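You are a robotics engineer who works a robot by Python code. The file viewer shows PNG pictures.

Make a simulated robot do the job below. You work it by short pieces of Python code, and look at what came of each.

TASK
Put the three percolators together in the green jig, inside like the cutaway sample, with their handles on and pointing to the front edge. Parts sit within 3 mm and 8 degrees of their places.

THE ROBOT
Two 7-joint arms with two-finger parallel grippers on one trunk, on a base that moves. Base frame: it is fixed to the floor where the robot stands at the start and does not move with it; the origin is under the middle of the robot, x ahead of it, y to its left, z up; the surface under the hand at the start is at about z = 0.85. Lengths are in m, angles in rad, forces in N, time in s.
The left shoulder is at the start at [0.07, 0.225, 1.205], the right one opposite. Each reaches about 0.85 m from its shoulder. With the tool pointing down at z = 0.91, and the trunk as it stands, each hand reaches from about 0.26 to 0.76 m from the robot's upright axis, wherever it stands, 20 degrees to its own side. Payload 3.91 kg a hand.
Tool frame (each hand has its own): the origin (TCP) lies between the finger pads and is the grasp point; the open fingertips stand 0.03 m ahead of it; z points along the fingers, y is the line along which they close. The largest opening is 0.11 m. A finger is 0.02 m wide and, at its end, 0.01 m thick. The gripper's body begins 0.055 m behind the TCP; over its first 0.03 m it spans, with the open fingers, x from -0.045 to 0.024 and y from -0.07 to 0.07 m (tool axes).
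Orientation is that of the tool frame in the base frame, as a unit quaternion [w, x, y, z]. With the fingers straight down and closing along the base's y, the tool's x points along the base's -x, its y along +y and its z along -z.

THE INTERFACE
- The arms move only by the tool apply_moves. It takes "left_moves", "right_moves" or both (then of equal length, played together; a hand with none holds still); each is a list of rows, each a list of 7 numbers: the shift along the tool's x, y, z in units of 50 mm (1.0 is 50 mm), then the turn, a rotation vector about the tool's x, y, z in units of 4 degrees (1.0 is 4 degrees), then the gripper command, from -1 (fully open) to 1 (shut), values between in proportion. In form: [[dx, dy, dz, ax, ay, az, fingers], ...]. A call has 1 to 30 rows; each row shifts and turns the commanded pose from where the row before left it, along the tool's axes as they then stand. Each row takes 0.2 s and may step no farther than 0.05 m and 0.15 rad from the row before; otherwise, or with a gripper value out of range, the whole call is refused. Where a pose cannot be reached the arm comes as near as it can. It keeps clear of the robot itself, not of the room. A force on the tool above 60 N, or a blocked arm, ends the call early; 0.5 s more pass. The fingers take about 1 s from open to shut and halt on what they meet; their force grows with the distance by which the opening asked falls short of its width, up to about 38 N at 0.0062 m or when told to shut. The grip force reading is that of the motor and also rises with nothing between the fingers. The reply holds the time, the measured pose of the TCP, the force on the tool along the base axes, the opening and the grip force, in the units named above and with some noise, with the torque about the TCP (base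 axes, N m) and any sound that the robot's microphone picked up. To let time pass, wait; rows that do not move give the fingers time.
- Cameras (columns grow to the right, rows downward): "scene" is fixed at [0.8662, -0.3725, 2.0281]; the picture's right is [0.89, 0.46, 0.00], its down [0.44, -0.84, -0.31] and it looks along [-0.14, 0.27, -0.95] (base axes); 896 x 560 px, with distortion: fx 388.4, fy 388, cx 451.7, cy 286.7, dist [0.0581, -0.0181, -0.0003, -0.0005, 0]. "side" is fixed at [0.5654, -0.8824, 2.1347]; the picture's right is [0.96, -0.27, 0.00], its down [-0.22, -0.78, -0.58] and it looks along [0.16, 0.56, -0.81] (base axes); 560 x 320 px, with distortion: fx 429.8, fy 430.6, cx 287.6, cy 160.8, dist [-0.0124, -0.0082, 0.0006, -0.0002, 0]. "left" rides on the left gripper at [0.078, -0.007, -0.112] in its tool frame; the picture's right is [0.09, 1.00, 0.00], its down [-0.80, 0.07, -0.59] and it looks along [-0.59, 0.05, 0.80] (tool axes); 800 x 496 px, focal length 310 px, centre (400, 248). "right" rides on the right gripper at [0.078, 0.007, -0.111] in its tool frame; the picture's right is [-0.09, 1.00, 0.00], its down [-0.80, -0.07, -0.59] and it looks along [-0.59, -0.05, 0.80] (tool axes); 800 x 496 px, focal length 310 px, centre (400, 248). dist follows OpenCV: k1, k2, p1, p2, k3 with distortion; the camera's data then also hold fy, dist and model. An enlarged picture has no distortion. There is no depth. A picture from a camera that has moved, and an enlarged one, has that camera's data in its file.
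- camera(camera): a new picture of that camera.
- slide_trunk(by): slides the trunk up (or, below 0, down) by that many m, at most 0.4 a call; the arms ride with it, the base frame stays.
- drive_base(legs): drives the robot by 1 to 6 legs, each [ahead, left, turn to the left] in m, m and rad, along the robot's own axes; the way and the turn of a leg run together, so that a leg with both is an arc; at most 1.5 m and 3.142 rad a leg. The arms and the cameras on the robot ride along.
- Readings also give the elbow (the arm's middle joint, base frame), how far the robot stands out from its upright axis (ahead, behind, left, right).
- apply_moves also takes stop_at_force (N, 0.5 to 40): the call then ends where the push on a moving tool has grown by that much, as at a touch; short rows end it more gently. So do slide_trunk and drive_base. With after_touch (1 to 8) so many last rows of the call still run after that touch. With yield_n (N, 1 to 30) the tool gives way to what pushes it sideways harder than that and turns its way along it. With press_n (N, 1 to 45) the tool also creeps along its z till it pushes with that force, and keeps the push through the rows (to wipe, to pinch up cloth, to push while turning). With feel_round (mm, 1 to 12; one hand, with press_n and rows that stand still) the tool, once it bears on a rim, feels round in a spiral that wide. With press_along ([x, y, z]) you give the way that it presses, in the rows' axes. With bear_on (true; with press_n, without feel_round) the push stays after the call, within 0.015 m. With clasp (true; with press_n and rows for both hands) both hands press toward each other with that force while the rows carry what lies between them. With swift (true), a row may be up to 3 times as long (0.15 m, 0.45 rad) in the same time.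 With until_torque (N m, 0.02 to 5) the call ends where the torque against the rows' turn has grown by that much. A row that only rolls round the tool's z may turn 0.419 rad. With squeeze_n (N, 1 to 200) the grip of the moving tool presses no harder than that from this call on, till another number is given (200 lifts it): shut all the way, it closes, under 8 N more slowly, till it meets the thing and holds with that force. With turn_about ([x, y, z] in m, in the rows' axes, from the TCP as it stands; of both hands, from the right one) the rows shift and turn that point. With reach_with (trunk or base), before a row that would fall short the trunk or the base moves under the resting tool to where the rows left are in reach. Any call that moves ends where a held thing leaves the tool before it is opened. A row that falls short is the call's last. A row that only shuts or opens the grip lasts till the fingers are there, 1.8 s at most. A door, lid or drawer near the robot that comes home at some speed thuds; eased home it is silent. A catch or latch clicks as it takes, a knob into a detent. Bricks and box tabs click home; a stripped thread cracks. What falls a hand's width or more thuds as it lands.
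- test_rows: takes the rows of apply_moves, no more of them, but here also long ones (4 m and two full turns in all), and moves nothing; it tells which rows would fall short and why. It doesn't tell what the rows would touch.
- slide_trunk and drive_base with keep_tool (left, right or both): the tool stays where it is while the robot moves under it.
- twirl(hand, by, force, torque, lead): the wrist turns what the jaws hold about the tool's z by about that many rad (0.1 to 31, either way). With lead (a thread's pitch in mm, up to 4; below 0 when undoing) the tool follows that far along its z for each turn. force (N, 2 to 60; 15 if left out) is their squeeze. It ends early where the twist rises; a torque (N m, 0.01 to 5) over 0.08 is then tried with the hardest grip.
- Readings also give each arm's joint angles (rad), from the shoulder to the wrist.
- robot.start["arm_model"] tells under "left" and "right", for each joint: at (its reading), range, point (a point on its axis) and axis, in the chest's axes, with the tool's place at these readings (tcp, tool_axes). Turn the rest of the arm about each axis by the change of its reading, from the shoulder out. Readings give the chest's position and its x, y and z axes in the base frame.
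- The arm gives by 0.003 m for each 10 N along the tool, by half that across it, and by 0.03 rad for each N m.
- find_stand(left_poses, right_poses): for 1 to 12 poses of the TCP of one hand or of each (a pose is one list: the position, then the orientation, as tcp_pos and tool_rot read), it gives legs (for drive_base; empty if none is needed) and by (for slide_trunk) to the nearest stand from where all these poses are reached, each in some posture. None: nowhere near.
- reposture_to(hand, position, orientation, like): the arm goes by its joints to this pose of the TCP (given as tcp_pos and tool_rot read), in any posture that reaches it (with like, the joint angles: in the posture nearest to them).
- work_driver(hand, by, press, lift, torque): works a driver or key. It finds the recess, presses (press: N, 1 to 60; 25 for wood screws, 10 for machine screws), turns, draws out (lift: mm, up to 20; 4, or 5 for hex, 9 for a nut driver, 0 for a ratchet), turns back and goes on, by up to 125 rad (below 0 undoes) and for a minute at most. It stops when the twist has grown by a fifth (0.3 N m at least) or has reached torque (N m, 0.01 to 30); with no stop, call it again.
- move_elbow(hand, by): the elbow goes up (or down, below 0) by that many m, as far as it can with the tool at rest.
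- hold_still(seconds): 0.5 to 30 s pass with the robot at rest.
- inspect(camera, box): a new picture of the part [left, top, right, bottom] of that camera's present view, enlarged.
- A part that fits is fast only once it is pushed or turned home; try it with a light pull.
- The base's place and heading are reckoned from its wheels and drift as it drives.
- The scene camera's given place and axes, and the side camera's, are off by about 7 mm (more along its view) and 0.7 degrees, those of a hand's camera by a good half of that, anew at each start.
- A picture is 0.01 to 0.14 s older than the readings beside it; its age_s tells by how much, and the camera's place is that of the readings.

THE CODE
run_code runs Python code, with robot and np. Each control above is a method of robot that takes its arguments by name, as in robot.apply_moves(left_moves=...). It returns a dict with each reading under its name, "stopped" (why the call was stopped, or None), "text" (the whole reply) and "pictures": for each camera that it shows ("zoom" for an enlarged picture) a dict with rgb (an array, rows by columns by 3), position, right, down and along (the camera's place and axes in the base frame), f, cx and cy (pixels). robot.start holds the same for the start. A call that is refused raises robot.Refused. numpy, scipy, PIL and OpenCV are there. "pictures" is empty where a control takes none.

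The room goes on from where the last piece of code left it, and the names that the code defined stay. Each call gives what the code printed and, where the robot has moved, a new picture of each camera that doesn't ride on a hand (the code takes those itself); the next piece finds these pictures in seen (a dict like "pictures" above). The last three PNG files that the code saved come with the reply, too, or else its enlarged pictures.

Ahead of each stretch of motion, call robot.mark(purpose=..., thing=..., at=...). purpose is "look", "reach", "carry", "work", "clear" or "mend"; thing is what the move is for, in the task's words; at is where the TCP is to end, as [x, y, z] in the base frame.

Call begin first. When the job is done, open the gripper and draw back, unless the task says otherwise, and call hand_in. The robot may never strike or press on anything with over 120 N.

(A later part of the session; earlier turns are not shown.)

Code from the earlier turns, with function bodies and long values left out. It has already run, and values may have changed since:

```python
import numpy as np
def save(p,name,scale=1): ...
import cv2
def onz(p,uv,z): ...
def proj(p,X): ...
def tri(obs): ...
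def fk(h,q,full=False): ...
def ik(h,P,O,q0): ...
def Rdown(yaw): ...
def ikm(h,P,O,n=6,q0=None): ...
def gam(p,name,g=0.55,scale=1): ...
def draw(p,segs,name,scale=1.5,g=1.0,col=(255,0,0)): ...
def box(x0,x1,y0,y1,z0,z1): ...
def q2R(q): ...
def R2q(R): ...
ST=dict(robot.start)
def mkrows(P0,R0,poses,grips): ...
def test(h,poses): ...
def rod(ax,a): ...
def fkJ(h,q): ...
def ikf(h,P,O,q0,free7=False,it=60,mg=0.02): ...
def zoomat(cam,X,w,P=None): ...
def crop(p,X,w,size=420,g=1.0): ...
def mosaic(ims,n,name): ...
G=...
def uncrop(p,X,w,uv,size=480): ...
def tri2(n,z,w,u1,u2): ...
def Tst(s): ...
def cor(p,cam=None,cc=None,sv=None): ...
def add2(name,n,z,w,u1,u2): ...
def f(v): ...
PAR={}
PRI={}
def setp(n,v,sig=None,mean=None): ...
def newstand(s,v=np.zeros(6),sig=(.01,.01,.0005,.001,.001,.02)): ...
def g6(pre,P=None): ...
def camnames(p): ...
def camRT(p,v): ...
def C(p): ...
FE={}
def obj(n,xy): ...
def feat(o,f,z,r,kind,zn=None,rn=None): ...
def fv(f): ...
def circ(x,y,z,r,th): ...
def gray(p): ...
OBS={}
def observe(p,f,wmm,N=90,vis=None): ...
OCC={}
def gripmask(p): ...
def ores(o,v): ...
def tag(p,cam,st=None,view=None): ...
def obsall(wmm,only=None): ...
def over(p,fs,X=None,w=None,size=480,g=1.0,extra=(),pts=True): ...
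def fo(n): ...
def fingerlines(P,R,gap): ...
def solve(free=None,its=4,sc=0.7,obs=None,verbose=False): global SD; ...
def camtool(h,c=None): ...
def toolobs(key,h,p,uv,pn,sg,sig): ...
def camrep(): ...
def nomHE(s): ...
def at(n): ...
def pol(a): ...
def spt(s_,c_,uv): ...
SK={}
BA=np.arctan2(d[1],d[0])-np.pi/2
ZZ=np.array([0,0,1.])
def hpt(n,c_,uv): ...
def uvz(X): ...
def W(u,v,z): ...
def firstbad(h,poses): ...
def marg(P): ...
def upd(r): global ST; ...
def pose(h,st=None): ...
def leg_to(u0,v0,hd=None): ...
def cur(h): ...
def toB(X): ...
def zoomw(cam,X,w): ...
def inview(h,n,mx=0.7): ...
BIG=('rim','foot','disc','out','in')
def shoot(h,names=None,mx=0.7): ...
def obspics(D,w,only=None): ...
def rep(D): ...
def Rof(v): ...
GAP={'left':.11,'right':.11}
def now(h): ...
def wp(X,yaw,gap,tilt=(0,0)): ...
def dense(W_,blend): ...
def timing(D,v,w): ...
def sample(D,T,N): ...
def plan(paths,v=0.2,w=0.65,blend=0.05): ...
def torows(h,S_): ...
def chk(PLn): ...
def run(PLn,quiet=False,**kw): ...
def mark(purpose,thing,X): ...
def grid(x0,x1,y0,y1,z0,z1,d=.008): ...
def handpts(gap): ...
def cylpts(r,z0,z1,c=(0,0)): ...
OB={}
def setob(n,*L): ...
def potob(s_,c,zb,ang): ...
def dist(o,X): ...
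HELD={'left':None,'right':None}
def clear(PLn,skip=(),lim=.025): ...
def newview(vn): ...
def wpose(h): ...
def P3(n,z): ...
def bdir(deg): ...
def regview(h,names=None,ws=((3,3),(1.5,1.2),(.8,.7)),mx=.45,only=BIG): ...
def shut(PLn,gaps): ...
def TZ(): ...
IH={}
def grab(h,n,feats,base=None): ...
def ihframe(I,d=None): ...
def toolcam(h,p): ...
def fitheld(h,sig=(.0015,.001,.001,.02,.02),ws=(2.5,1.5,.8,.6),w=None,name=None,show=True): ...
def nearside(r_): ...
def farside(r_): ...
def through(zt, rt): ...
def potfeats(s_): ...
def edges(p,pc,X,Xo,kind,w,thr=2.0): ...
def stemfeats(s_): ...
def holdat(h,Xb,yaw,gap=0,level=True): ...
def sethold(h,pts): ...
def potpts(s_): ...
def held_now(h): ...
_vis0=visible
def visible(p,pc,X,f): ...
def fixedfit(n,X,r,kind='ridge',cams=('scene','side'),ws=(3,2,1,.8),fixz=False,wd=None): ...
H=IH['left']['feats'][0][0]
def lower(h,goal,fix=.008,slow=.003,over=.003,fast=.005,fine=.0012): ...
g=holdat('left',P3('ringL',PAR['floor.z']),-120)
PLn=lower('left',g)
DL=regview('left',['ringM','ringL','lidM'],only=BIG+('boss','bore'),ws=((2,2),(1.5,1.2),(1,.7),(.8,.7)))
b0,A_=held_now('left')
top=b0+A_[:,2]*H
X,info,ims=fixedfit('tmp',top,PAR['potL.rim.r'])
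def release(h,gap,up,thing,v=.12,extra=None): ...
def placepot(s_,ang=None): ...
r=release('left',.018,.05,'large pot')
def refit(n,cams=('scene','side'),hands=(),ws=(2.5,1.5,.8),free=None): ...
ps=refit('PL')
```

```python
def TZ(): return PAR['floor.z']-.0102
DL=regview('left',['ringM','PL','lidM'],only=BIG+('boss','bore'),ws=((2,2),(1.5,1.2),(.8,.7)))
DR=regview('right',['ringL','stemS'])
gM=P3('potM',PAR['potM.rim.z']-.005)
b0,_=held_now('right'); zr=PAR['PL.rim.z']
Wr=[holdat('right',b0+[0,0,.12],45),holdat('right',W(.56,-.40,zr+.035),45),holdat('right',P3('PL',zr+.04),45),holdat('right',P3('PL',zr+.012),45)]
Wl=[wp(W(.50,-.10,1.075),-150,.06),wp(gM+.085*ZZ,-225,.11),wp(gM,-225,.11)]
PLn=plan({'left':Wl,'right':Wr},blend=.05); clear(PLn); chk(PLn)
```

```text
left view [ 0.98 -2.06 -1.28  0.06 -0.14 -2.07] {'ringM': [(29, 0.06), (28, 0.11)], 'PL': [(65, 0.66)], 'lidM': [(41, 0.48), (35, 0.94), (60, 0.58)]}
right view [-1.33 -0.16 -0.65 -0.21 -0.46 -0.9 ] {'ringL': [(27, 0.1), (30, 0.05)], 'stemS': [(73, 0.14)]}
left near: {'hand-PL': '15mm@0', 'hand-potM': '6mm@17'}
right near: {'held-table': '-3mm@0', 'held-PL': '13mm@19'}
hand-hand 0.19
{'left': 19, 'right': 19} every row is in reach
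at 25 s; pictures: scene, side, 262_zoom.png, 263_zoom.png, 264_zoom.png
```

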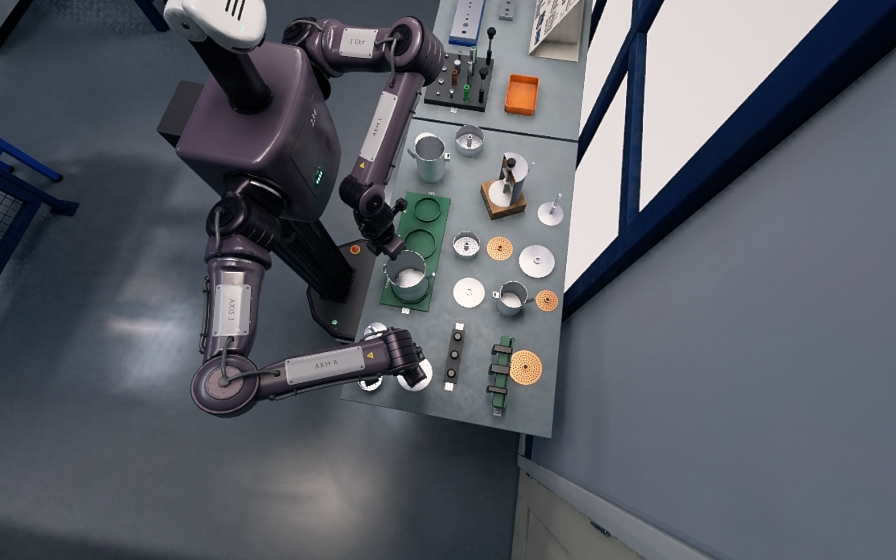

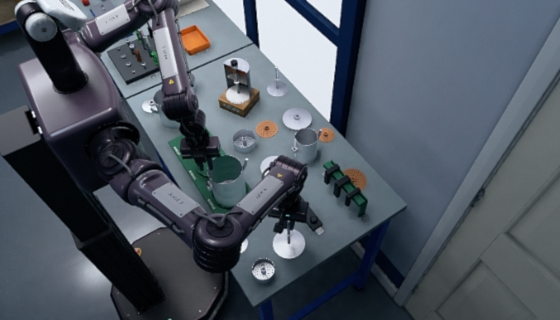

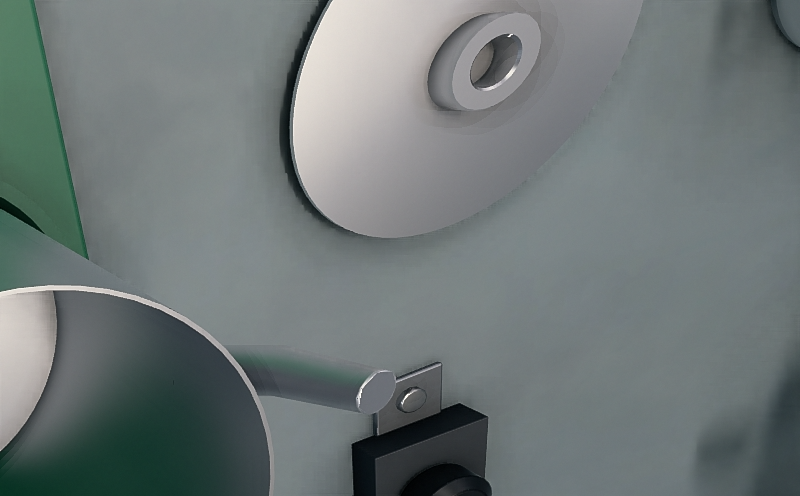

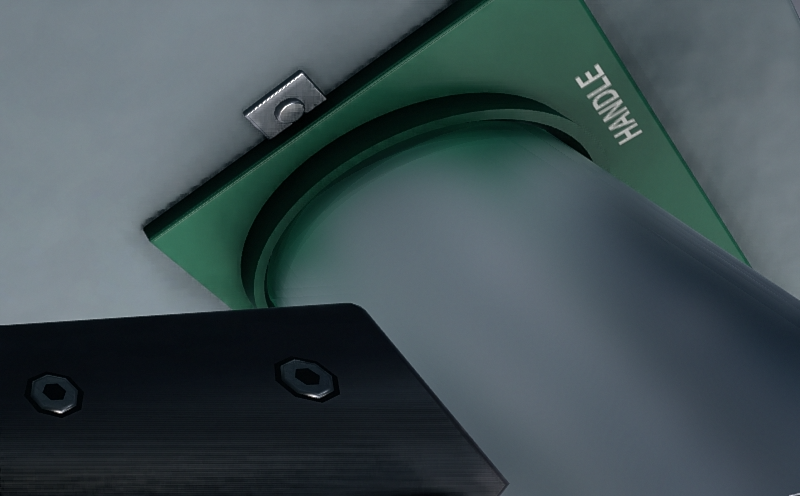

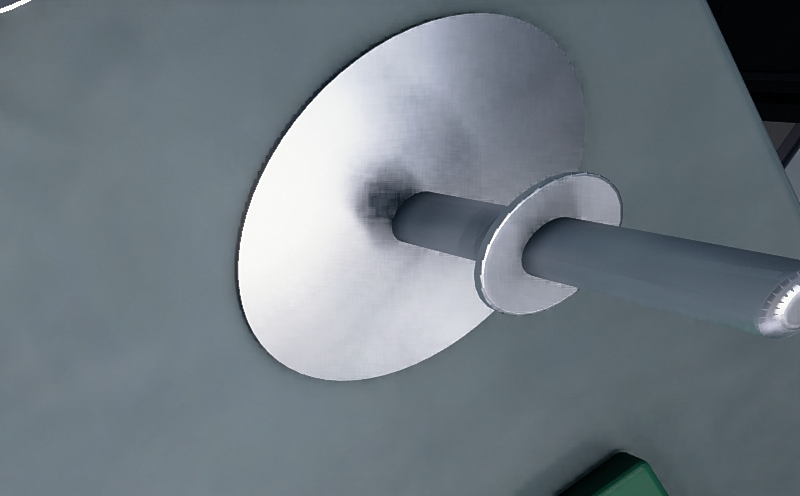

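```python
def newview(vn):
    for i in range(6): setp(f'vw.{vn}.{i}',0,0.001 if i<3 else 0.0013)
for k in PRI:
    if k.startswith('vw.'): PRI[k]=(0,0.001 if int(k[-1])<3 else 0.0013)
solve(its=3,verbose=True); camrep()
gM=P3('potM',PAR['potM.rim.z']-.005); zr=PAR['PL.rim.z']; b0,_=held_now('right')
Wr=[holdat('right',b0+[0,0,.12],45),holdat('right',W(.56,-.40,zr+.035),45),holdat('right',P3('PL',zr+.04),45),holdat('right',P3('PL',zr+.012),45)]
Wl=[wp(W(.50,-.10,1.075),-150,.06),wp(gM+.085*ZZ,-225,.11),wp(gM+.045*ZZ,-225,.11)]
PLn=plan({'left':Wl,'right':Wr},blend=.05)
mark('carry','large stem',Wr[-1]); r=run(PLn)
save(ST['left_pic'],'l.png',1.3); save(ST['right_pic'],'r.png',1.3)
fitheld('right',sig=(.003,.001,.001,.003,.003))
```

```text
obs 203 median px 0.16
scene [ 0.28  1.49 -6.39] [ 0.501  0.138 -0.288] sd [1.07 0.85 1.31 0.02 0.03 0.06]
side [-1.5  -0.24 -4.27] [-0.255 -0.215  0.725] sd [1.28 0.88 1.6  0.02 0.04 0.05]
left [ 0.9  -5.71 -4.92] [ 0.313 -0.362 -0.137] sd [0.13 0.32 0.75 0.04 0.04 0.04]
right [ 1.68 -1.25  4.48] [-0.22   0.019  0.201] sd [0.16 0.32 0.72 0.04 0.04 0.04]
left uvz [0.5033 0.1739 1.0204] err mm [ 0.5 -0.6  0.1] deg [ 0.14 -0.04  0.1 ] gap 0.1095 grip 0.2 F [0.1, -0.4, -0.1] q [1.97, 1.37, -2.258, 2.335, -1.302, -0.147, -1.428]
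right uvz [ 0.5171 -0.2538  1.1746] err mm [-0.6  2.4  1.4] deg [-0.23 -0.1   0.07] gap 0.0091 grip 25.9 F [-0.5, -0.2, -0.8] q [2.416, 0.686, -2.07, 2.386, -1.161, 0.487, 2.419]
t 29.2 stopped None ["left joints allow a turn about the tool's z of: [1.571, -4.363]", "right joints allow a turn about the tool's z of: [0.524, -5.411]"] chest z 1.3458
right stemL base in tool mm [ -1.2  -0.  149.5] axis [ 0.0015 -0.0011 -1.    ] chg [ 0.8 -0.1 -1.4  0.5  0. ] sd [0.1 0.1 0.2 2.7 2.9] [(82, 0.14)]
at 29 s; pictures: scene, side, l.png, r.png, held_right.png
```

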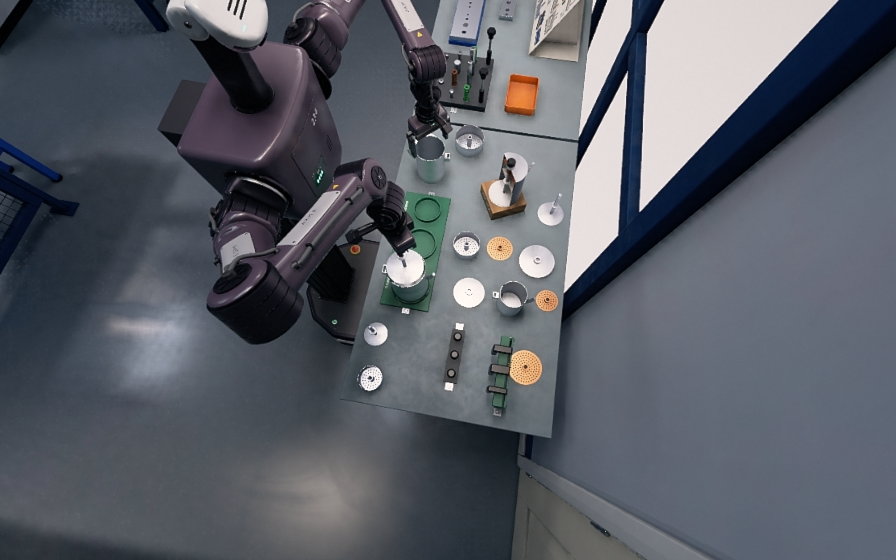

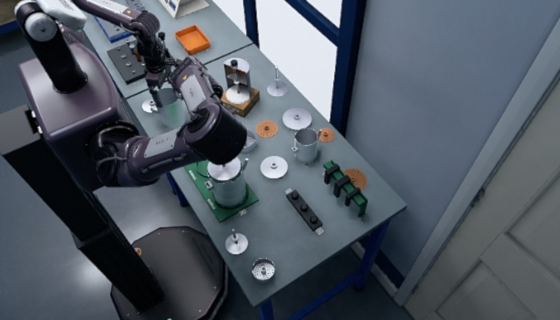

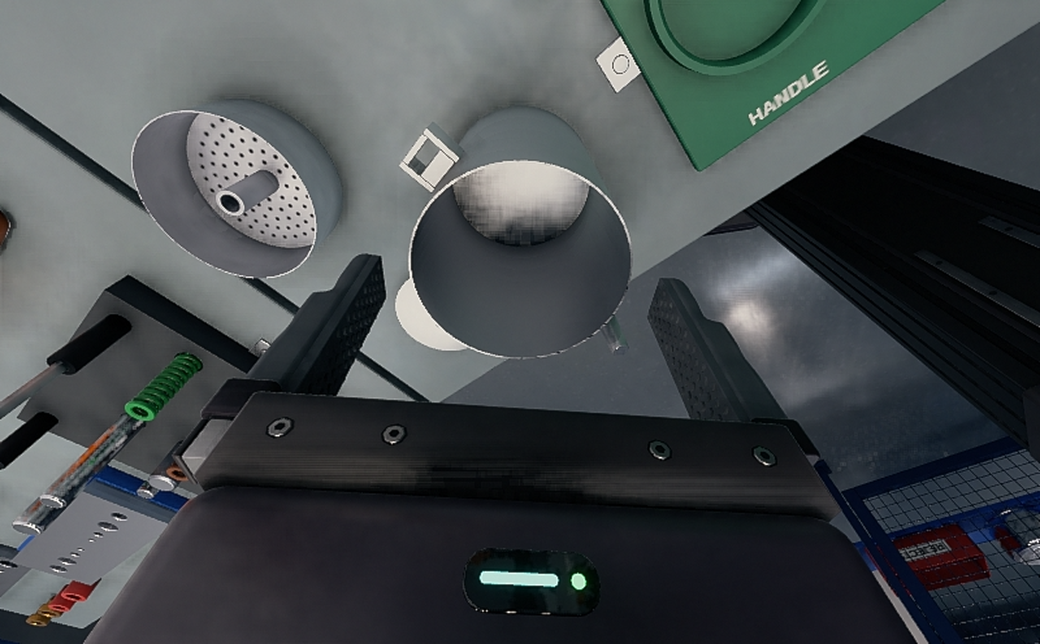

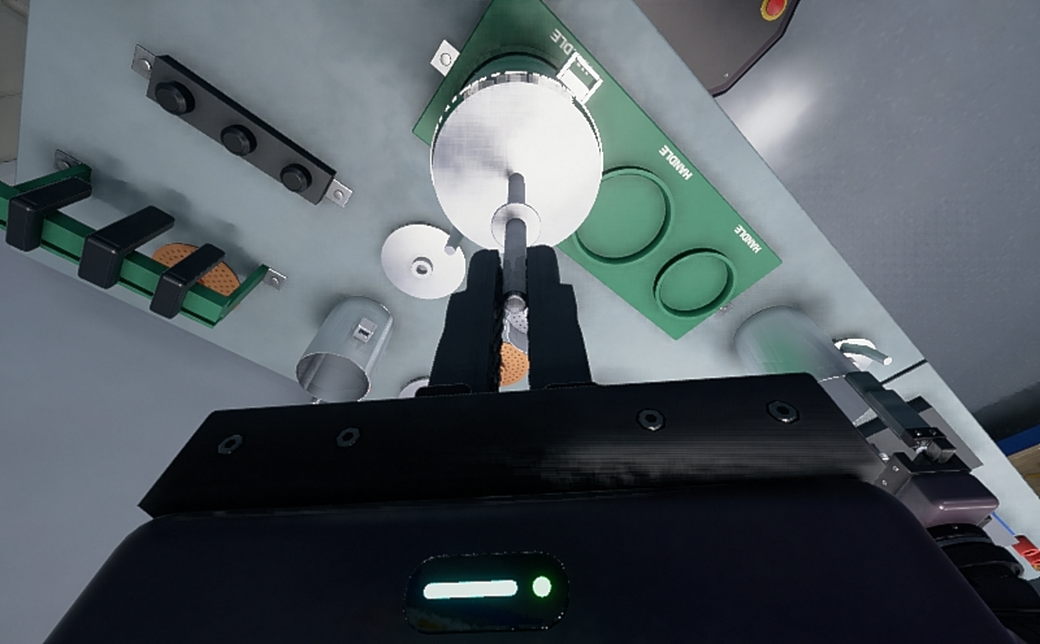

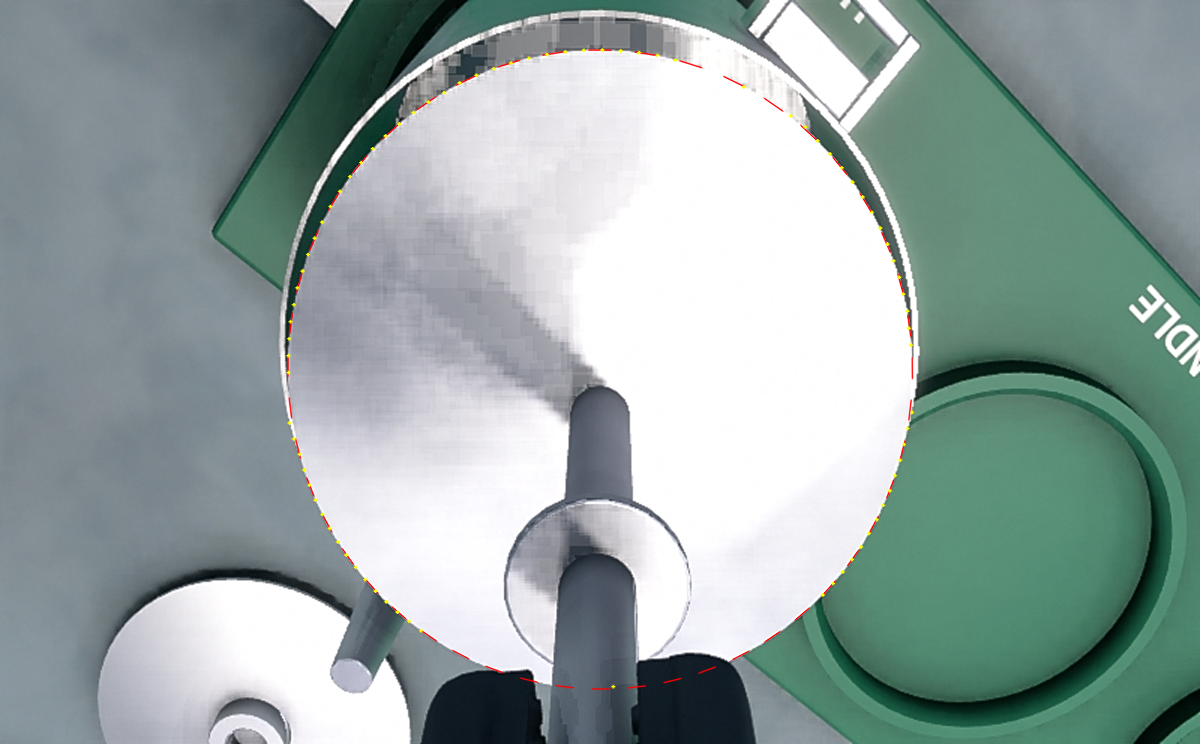

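```python
ALLF=BIG+('boss','bore')
DR=regview('right',['PL','ringM','ringS','potS'],ws=((3,3),(2,2),(1.2,1),(.8,.7)))
b0,A_=held_now('right'); print('foot offset mm',(uvz(b0-P3('PL',PAR['PL.rim.z']))*1e3).round(1),'axis',uvz(A_[:,2]))
DL=regview('left',['potM','basketL','ringS'],ws=((3,3),(2,2),(1.2,1),(.8,.7)))
feat('potM','inner',TZ()+.002,.0468,'bin'); PRI['potM.inner.r']=(.0468,.0001)
p=DL['potM']; pc=C(p); cpos=pc['position']-P3('potM',TZ())
for w_ in(2,1):
    observe(p,'potM.inner',w_,vis=lambda th:through(.13,.045)(circ(0,0,.002,.0468,th),cpos)); solve(free=lambda n:n.startswith('potM.inner'))
print('inner floor above base',PAR['potM.inner.z']-TZ(),SD, 'foot',PAR['foot.z']-TZ(),'heights',[round(PAR[f'pot{s}.rim.z']-TZ(),4) for s in 'SML'])
mosaic([over(DR['PL'],fo('PL')),over(p,fo('potM'),w=.16)],2,'a1.png'); OBS.pop((id(p),'potM.inner'),None);FE.pop('potM.inner')
```

```text
right view [-1.6  -1.04  1.    0.08  0.14 -0.88] {'PL': [(45, 0.18)], 'ringM': [(61, 0.09), (65, 0.09)], 'ringS': [(87, 0.12), (90, 0.09)], 'potS': [(24, 0.13)]}
foot offset mm [-0.5  0.1 13.4] axis [0.0012 0.0019 1.    ]
left view [-0.2  -0.19 -0.29 -1.36  1.3  -0.1 ] {'potM': [(72, 0.23)], 'basketL': [(74, 0.22)], 'ringS': [(36, 0.13), (34, 0.09)]}
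inner floor above base 0.0035513601766246072 {'potM.inner.z': np.float64(0.00039266908700776504), 'potM.inner.r': np.float64(9.720458852094415e-05)} foot 0.0019250946532725077 heights [np.float64(0.1099), np.float64(0.1301), np.float64(0.1499)]
at 29 s; pictures: a1.png
```

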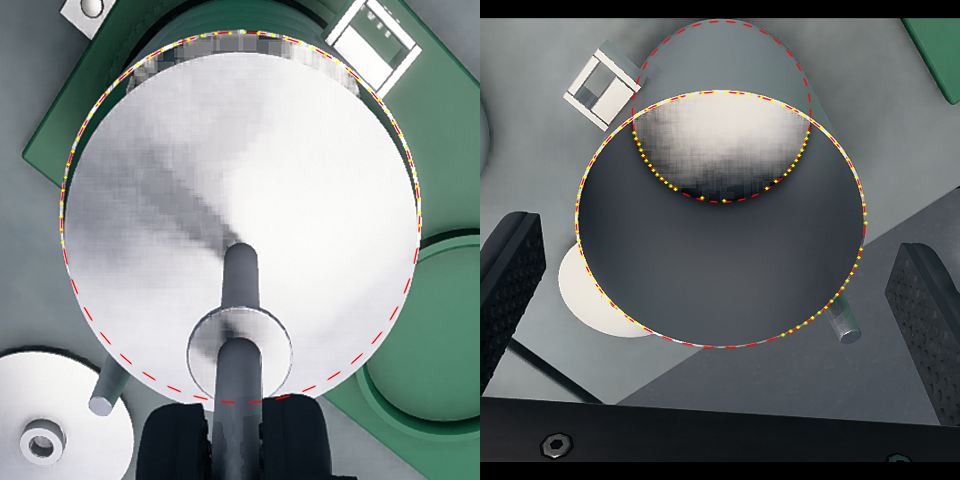

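```python
def stemfeats(s_): return [(PAR['foot.z']-TZ(),PAR[f'stem{s_}.foot.r'],'bin',None)]
IH['right']['feats']=stemfeats('L'); IH['right']['d'][2]-=0.0
def descend(h,goal,fix=.008,v=.09):
    s0=now(h); m=goal.copy(); m[2]=s0[2]-fix; S1=np.linspace(s0,m,3)[1:]; S1[:,6]=goal[6]
    dz=m[2]-goal[2]; N=max(3,int(np.ceil(dz/v/.2+2.5))); k=np.arange(N)+.5; sp=np.minimum(1,np.minimum((k+.8)/3.0,(N-k)/2.5)); s=np.cumsum(sp)/sp.sum()
    S2=np.tile(m,(N,1)); S2[:,2]-=s*dz; return {h:np.vstack([S1,S2])}
def touch(h,dz,F=3,step=.0012,shift=(0,0,0)):
    s0=now(h); N=int(np.ceil(dz/step)); S_=np.tile(s0,(N,1)); S_[:,2]-=np.arange(1,N+1)*step; S_[:,:3]+=np.minimum(1,np.arange(1,N+1)/2)[:,None]*np.array(shift); return run({h:S_},stop_at_force=F)
zf=PAR['floor.z']+.003
g=holdat('right',P3('PL',zf+.004),45); mark('carry','large stem',g-[0,0,.004,0,0,0,0])
r=run(descend('right',g))
DR=regview('right',['PL','ringM','ringS'],ws=((3,3),(2,2),(1.2,1),(.8,.7)))
b0,A_=held_now('right'); print('foot offset mm',(uvz(b0-P3('PL',zf))*1e3).round(1),'axis',uvz(A_[:,2]))
save(ST['right_pic'],'r.png',1.3)
```

```text
right uvz [ 0.519  -0.256   1.0155] err mm [ 0.8 -0.4 -1.5] deg [ 0.23 -0.06  0.01] gap 0.0091 grip 25.9 F [0.1, -0.2, -0.9] q [1.913, 0.602, -2.215, 2.264, -1.054, -0.052, 2.328]
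t 32.3 stopped None ["right joints allow a turn about the tool's z of: [0.698, -5.411]"] chest z 1.3496
right view [ 0.01  0.65 -0.98  1.16  0.56 -1.04] {'PL': [(40, 0.26)], 'ringM': [(30, 0.08), (30, 0.07)], 'ringS': []}
foot offset mm [ 0.4 -0.7  3.6] axis [0.0012 0.0018 1.    ]
at 32 s; pictures: scene, side, r.png
```

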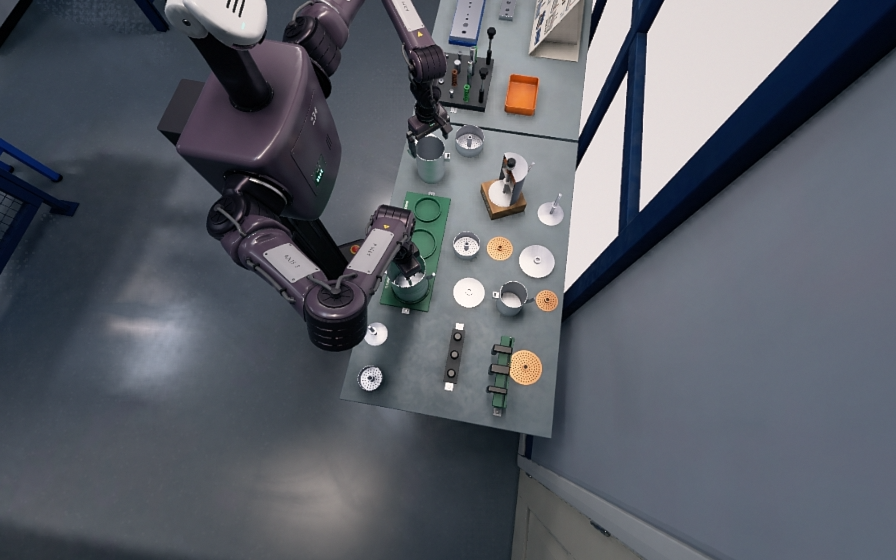

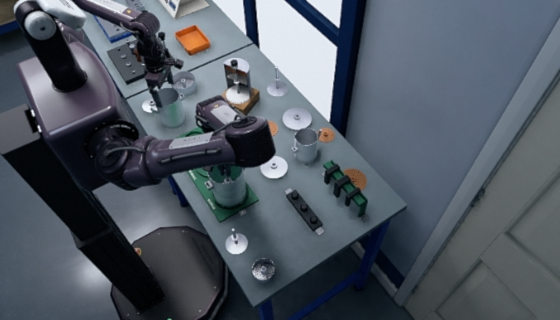

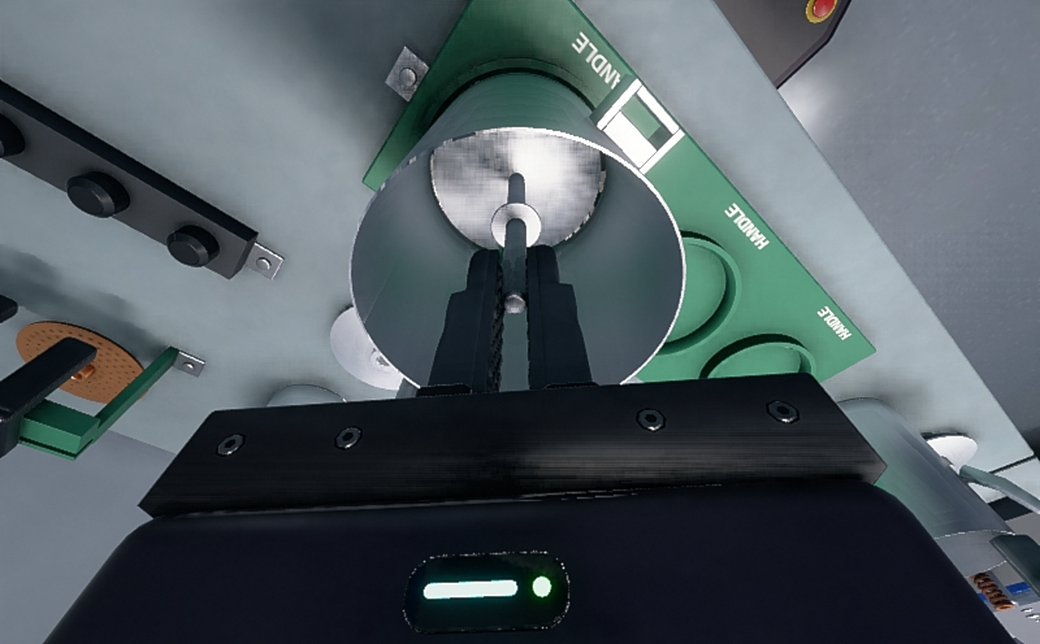

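```python
sh=P3('PL',0)-np.r_[b0[:2],0]
r=touch('right',.0075,F=3,shift=sh)
DR=regview('right',['PL','ringM'],ws=((2,2),(1.2,1),(.8,.7)))
b0,A_=held_now('right'); print('foot offset mm',(uvz(b0-P3('PL',zf))*1e3).round(1),'axis',uvz(A_[:,2]))
assert abs(b0[2]-zf)<.003
r=release('right',.028,.048,'large stem')
DR=regview('right',['PL','ringM','ringS'],ws=((2,2),(1.2,1),(.8,.7)))
def placestem(s_,b):
    n='T'+s_; obj(n,b[:2]); G[n]=tuple(b[:2]); dz=PAR['floor.z']+.003-TZ()
    feat(n,'top',PAR[f'stem{s_}.top.z']+dz,0,'bin',rn='stop.r'); PRI[n+'.top.z']=(PAR[n+'.top.z'],.0005)
placestem('L',b0)
v=fv('TL.top'); ps=[zoomw(c_,v[:3],.04) for c_ in('right','scene','side')]
mosaic([over(p,['TL.top'],w=.03,extra=[circ(*v[:2],v[2]-.0015,.005,np.linspace(0,6.28,40))]) for p in ps],3,'a1.png')
```

```text
right uvz [ 0.5179 -0.2555  1.0124] err mm [-0.5 -0.2  4.2] deg [ 0.1  -0.02 -0.01] gap 0.0091 grip 25.5 F [-0.3, 0.0, -0.9] q [1.901, 0.6, -2.22, 2.258, -1.051, -0.065, 2.325]
t 33.9 stopped stopped in row 5 (right hand): the force on the tool changed by as much as was asked; the commanded pose now lies on the row's line, as far along as the tool got ["right joints allow a turn about the tool's z of: [0.698, -5.411]", "stopped in row 5 (right hand): the force on the tool changed by as much as was asked; the commanded pose now lies on the row's line, as far along as the tool got"] chest z 1.3496
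right view [-0.95 -0.35 -0.15  0.09 -0.5  -0.06] {'PL': [(38, 0.21)], 'ringM': [(28, 0.12), (29, 0.08)]}
foot offset mm [-0.1 -1.3 -0.7] axis [0.0009 0.0026 1.    ]
right uvz [ 0.5167 -0.2551  1.0603] err mm [-1.6  1.4  0. ] deg [-0.12 -0.01  0.08] gap 0.0281 grip 0.1 F [-0.3, -0.1, -0.9] q [2.007, 0.646, -2.131, 2.327, -1.134, 0.063, 2.368]
t 36.1 stopped None ["right joints allow a turn about the tool's z of: [0.698, -5.411]"] chest z 1.3496
right view [-0.71  0.19  0.12  0.61 -0.22 -1.51] {'PL': [(58, 0.18)], 'ringM': [(44, 0.11), (46, 0.09)], 'ringS': [(30, 0.08), (25, 0.14)]}
at 36 s; pictures: scene, side, a1.png
```

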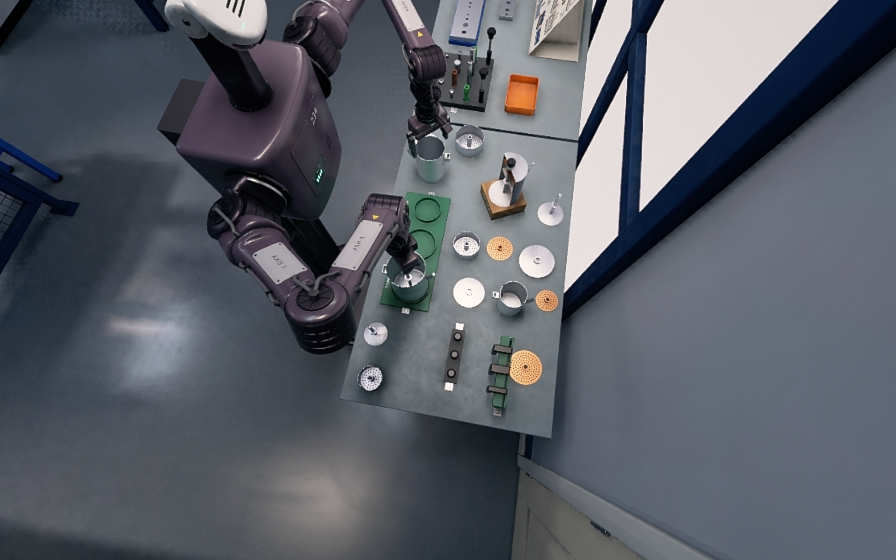

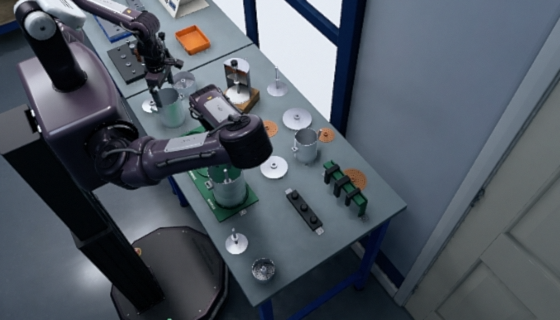

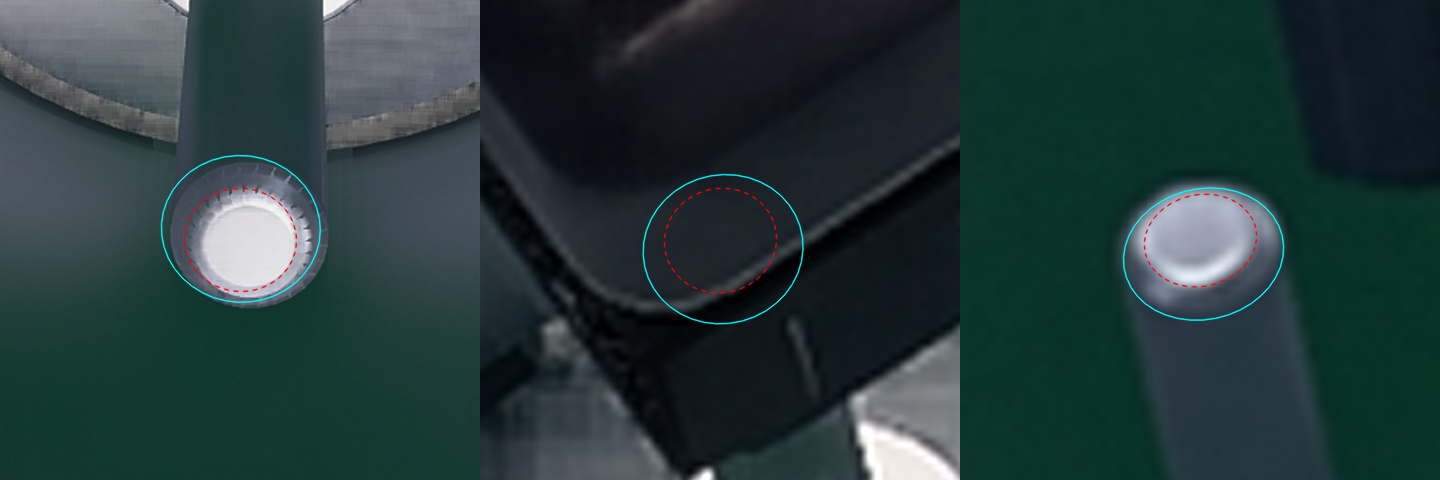

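```python
def pick_xy(n,p,X,w,uv,z,size=480):
    pc=C(p); _,M=crop(pc,X,w,size); return onz(pc,(np.array(uv)%size-M[:,2])/M[0,0],z)
X1=pick_xy('TL',ps[0],v[:3],.03,(249,247),v[2]); X2=pick_xy('TL',ps[2],v[:3],.03,(1196,236),v[2]); print(uvz(X1),uvz(X2),uvz(P3('PL',0)))
setp('TL.x',X1[0],.002);setp('TL.y',X1[1],.002)
DL=regview('left',['potM','basketL','ringS'],ws=((3,3),(2,2),(1.2,1),(.8,.7)))
gM=P3('potM',PAR['potM.rim.z']-.005); gS=P3('potS',PAR['potS.rim.z']-.003)
Wr=[wp(W(.62,-.256,1.085),46,.06),wp(gS+.10*ZZ,50,.104),wp(gS,50,.104)]
PLn=plan({'left':[wp(gM,-225,.11)],'right':Wr},blend=.05); clear(PLn); chk(PLn)
```

```text
[ 0.519  -0.2556  1.0049] [ 0.5189 -0.2559  1.0049] [ 0.5191 -0.255   0.    ]
left view [-0.2  -0.2  -0.29 -1.6   1.5  -0.12] {'potM': [(73, 0.2)], 'basketL': [(74, 0.26)], 'ringS': [(36, 0.09), (34, 0.07)]}
left near: {'hand-potM': '6mm@13'}
right near: {'hand-PL': '21mm@0', 'hand-potS': '10mm@11'}
hand-hand 0.287
{'left': 13, 'right': 13} every row is in reach
at 36 s; pictures: scene, side, 301_zoom.png, 302_zoom.png, 303_zoom.png
```

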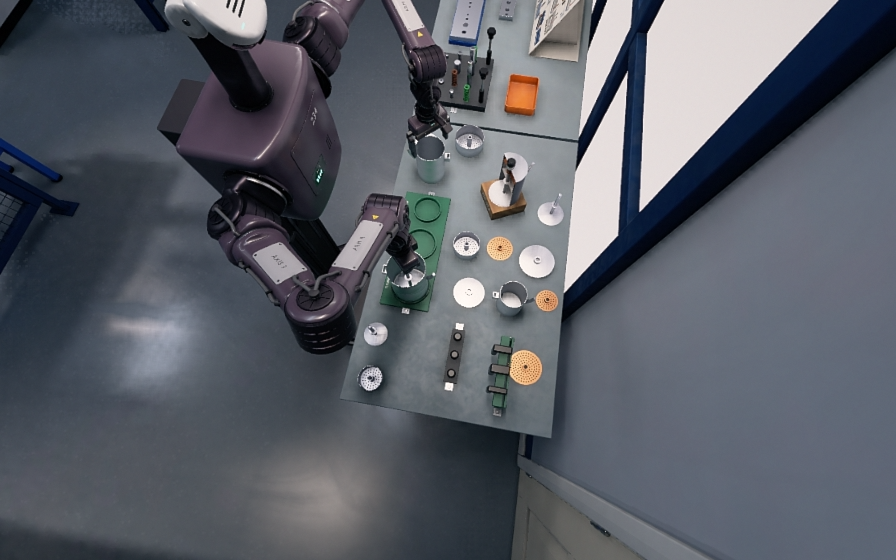

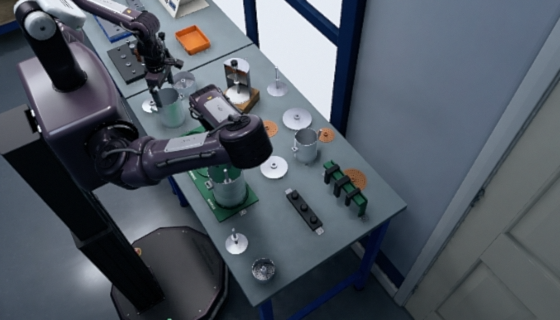

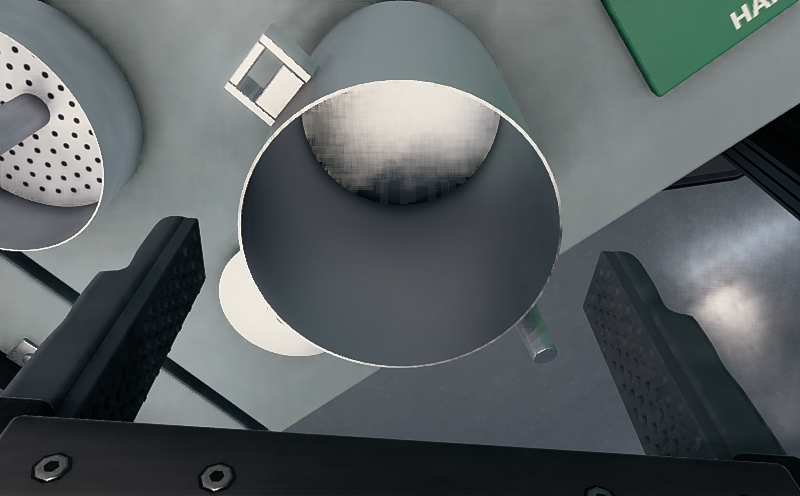

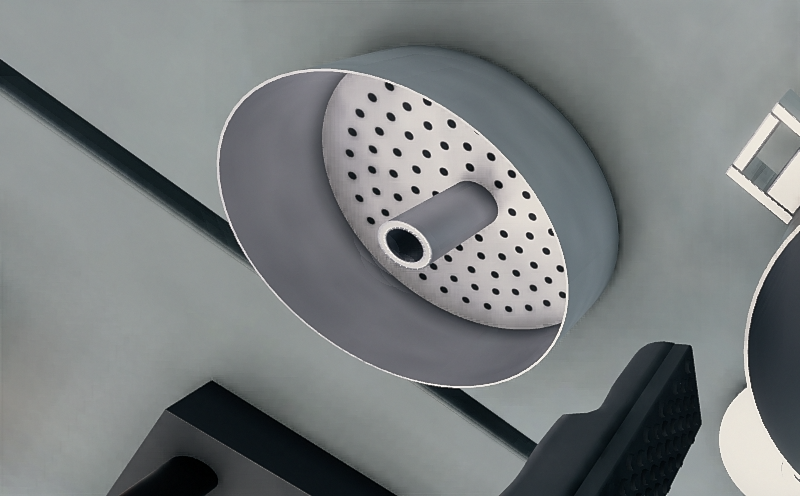

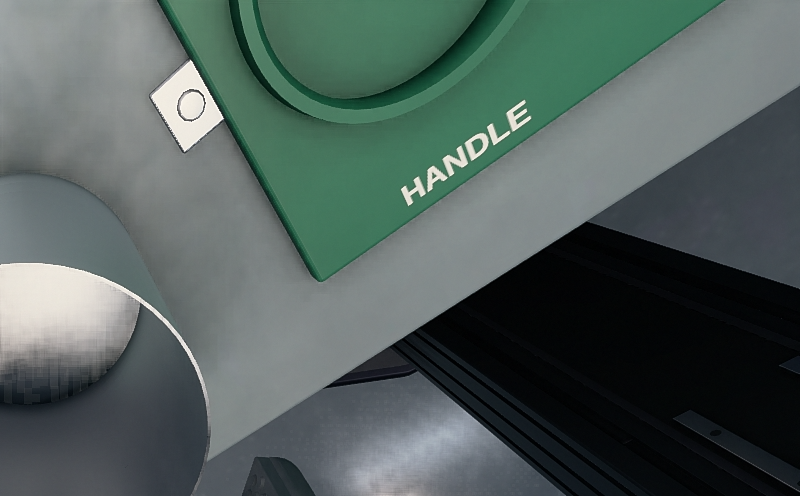

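```python
PLn=shut(plan({'left':[wp(gM,-225,.11)],'right':Wr},v=.18,blend=.05),{'left':0,'right':0})
mark('reach','middle pot',gM); r=run(PLn,squeeze_n=26)
DL=regview('left',['basketL','potM'],ws=((3,3),(2,2),(1.2,1),(.8,.7))); 
save(ST['left_pic'],'l.png',1.3); save(ST['right_pic'],'r.png',1.3)
```

```text
left uvz [0.5025 0.1744 0.9737] err mm [-0.3 -0.2 -1.6] deg [-0.1  -0.11 -0.14] gap 0.0959 grip 23.2 F [-0.3, -0.9, 0.2] q [1.667, 1.346, -2.143, 2.248, -1.169, -0.278, -1.511]
right uvz [ 0.8327 -0.2601  0.9586] err mm [-0.8  0.1  1.5] deg [-0.02  0.07 -0.05] gap 0.0796 grip 22.9 F [0.4, -1.1, 0.9] q [1.496, 0.0, -2.272, 0.541, -1.086, 0.536, 1.398]
t 42.3 stopped None ["left joints allow a turn about the tool's z of: [1.396, -4.538]", "right joints allow a turn about the tool's z of: [1.92, -4.712]"] chest z 1.3527
left view [-0.17  1.21 -0.54  0.2  -1.32  1.04] {'basketL': [(88, 0.23)], 'potM': [(23, 0.19)]}
at 42 s; pictures: scene, side, l.png, r.png
```

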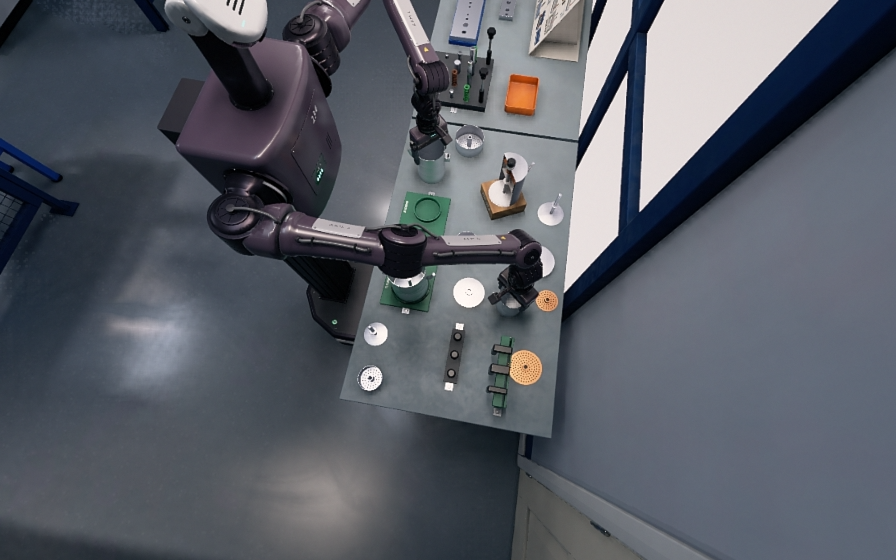

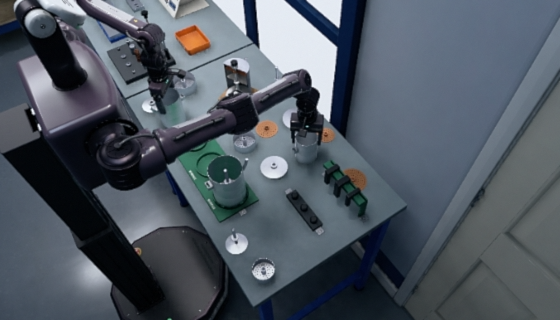

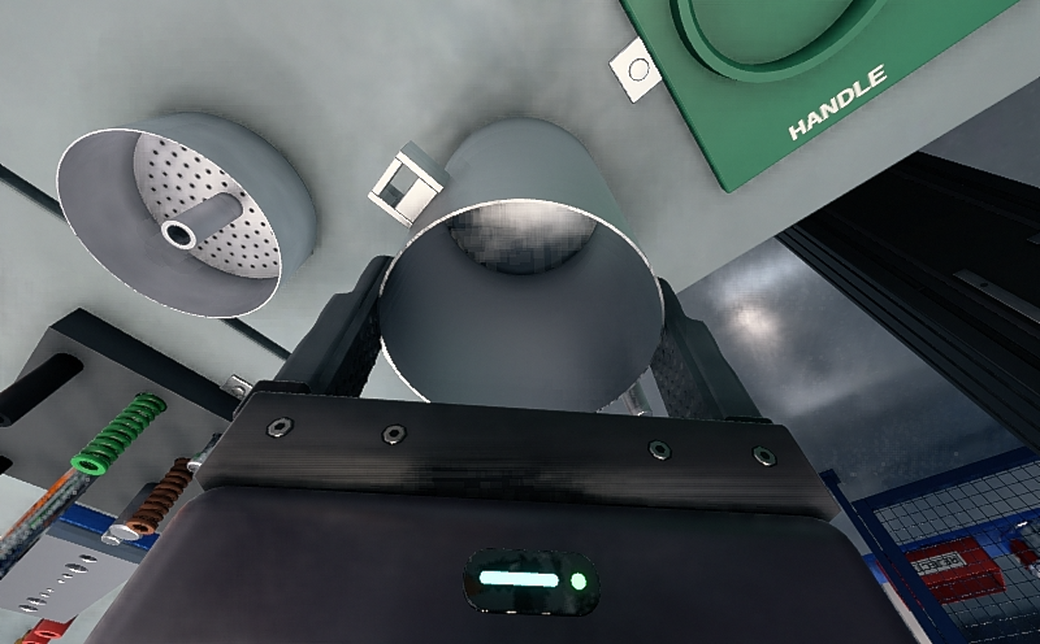

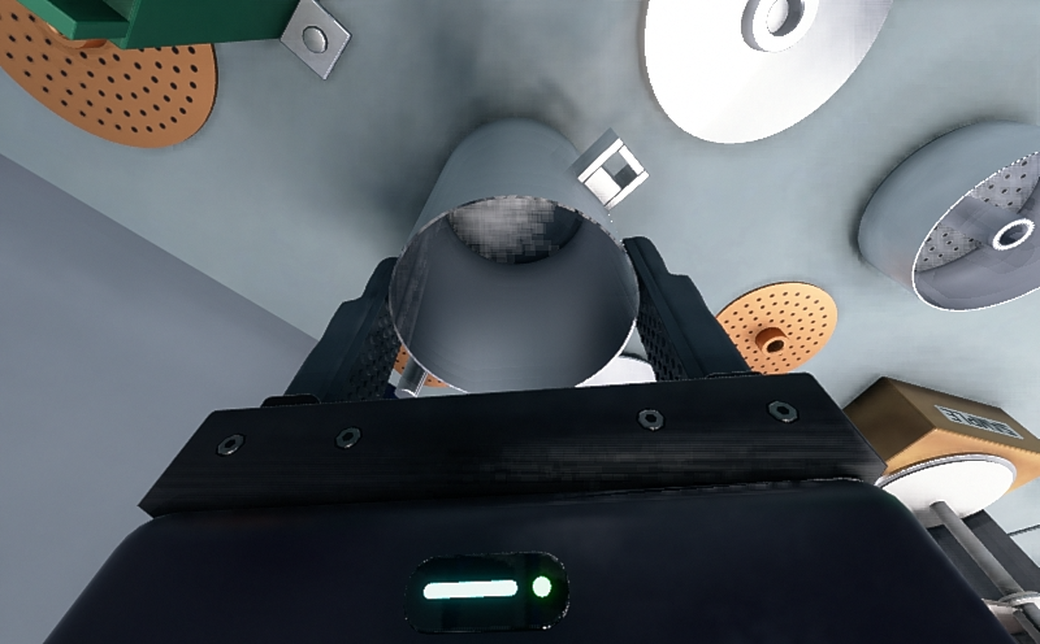

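```python
DR=regview('right',['sprL','sprM','basketM','lidM'],ws=((3,3),(2,2),(1.2,1),(.8,.7)))
grab('left','potM',potfeats('M')); grab('right','potS',potfeats('S'))
fitheld('left');fitheld('right')
sethold('left',potpts('M'));sethold('right',potpts('S'))
b0,A_=held_now('left'); print(uvz(b0),A_[:,2]); b1,A1=held_now('right'); print(uvz(b1),A1[:,2])
yM=-225+(180-np.degrees(SK['M']-BA)); print(yM)
rz=PAR['ring.z']
Wl=[holdat('left',b0+[0,0,.06],-222),holdat('left',W(.53,.03,.915),-110),holdat('left',P3('ringM',.92),yM),holdat('left',P3('ringM',rz+.012),yM)]
PLn=plan({'left':Wl},v=.2,blend=.04); clear(PLn); chk(PLn)
```

```text
right view [-2.52 -0.95 -0.8  -0.17  1.32 -0.2 ] {'sprL': [(16, 0.11)], 'sprM': [(32, 0.17)], 'basketM': [(49, 0.51)], 'lidM': [(47, 0.43)]}
left potM base in tool mm [ -0.6  -0.4 123.6] axis [ 0.012   0.0021 -0.9999] chg [-1.  -0.3 -1.   2.  -8.7] sd [0.1 0.1 0.6 1.  0.9] [(30, 0.28), (36, 0.23)]
right potS base in tool mm [ -0.4  -0.5 109.8] axis [-0.0058  0.0147 -0.9999] chg [ 1.2 -2.   1.3 14.1  4.1] sd [0.1 0.1 0.8 1.3 1.4] [(17, 0.63), (37, 0.26)]
[0.5024 0.1755 0.8512] [ 0.0068 -0.0058  1.    ]
[ 0.8342 -0.2624  0.8489] [-0.0115  0.0091  0.9999]
-52.10173122967089
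left near: {'held-lidS': '18mm@1', 'held-table': '-0mm@0', 'held-jig': '11mm@27'}
hand-hand 0.214
{'left': 27} every row is in reach
at 42 s; pictures: scene, side, held_left.png, held_right.png
```

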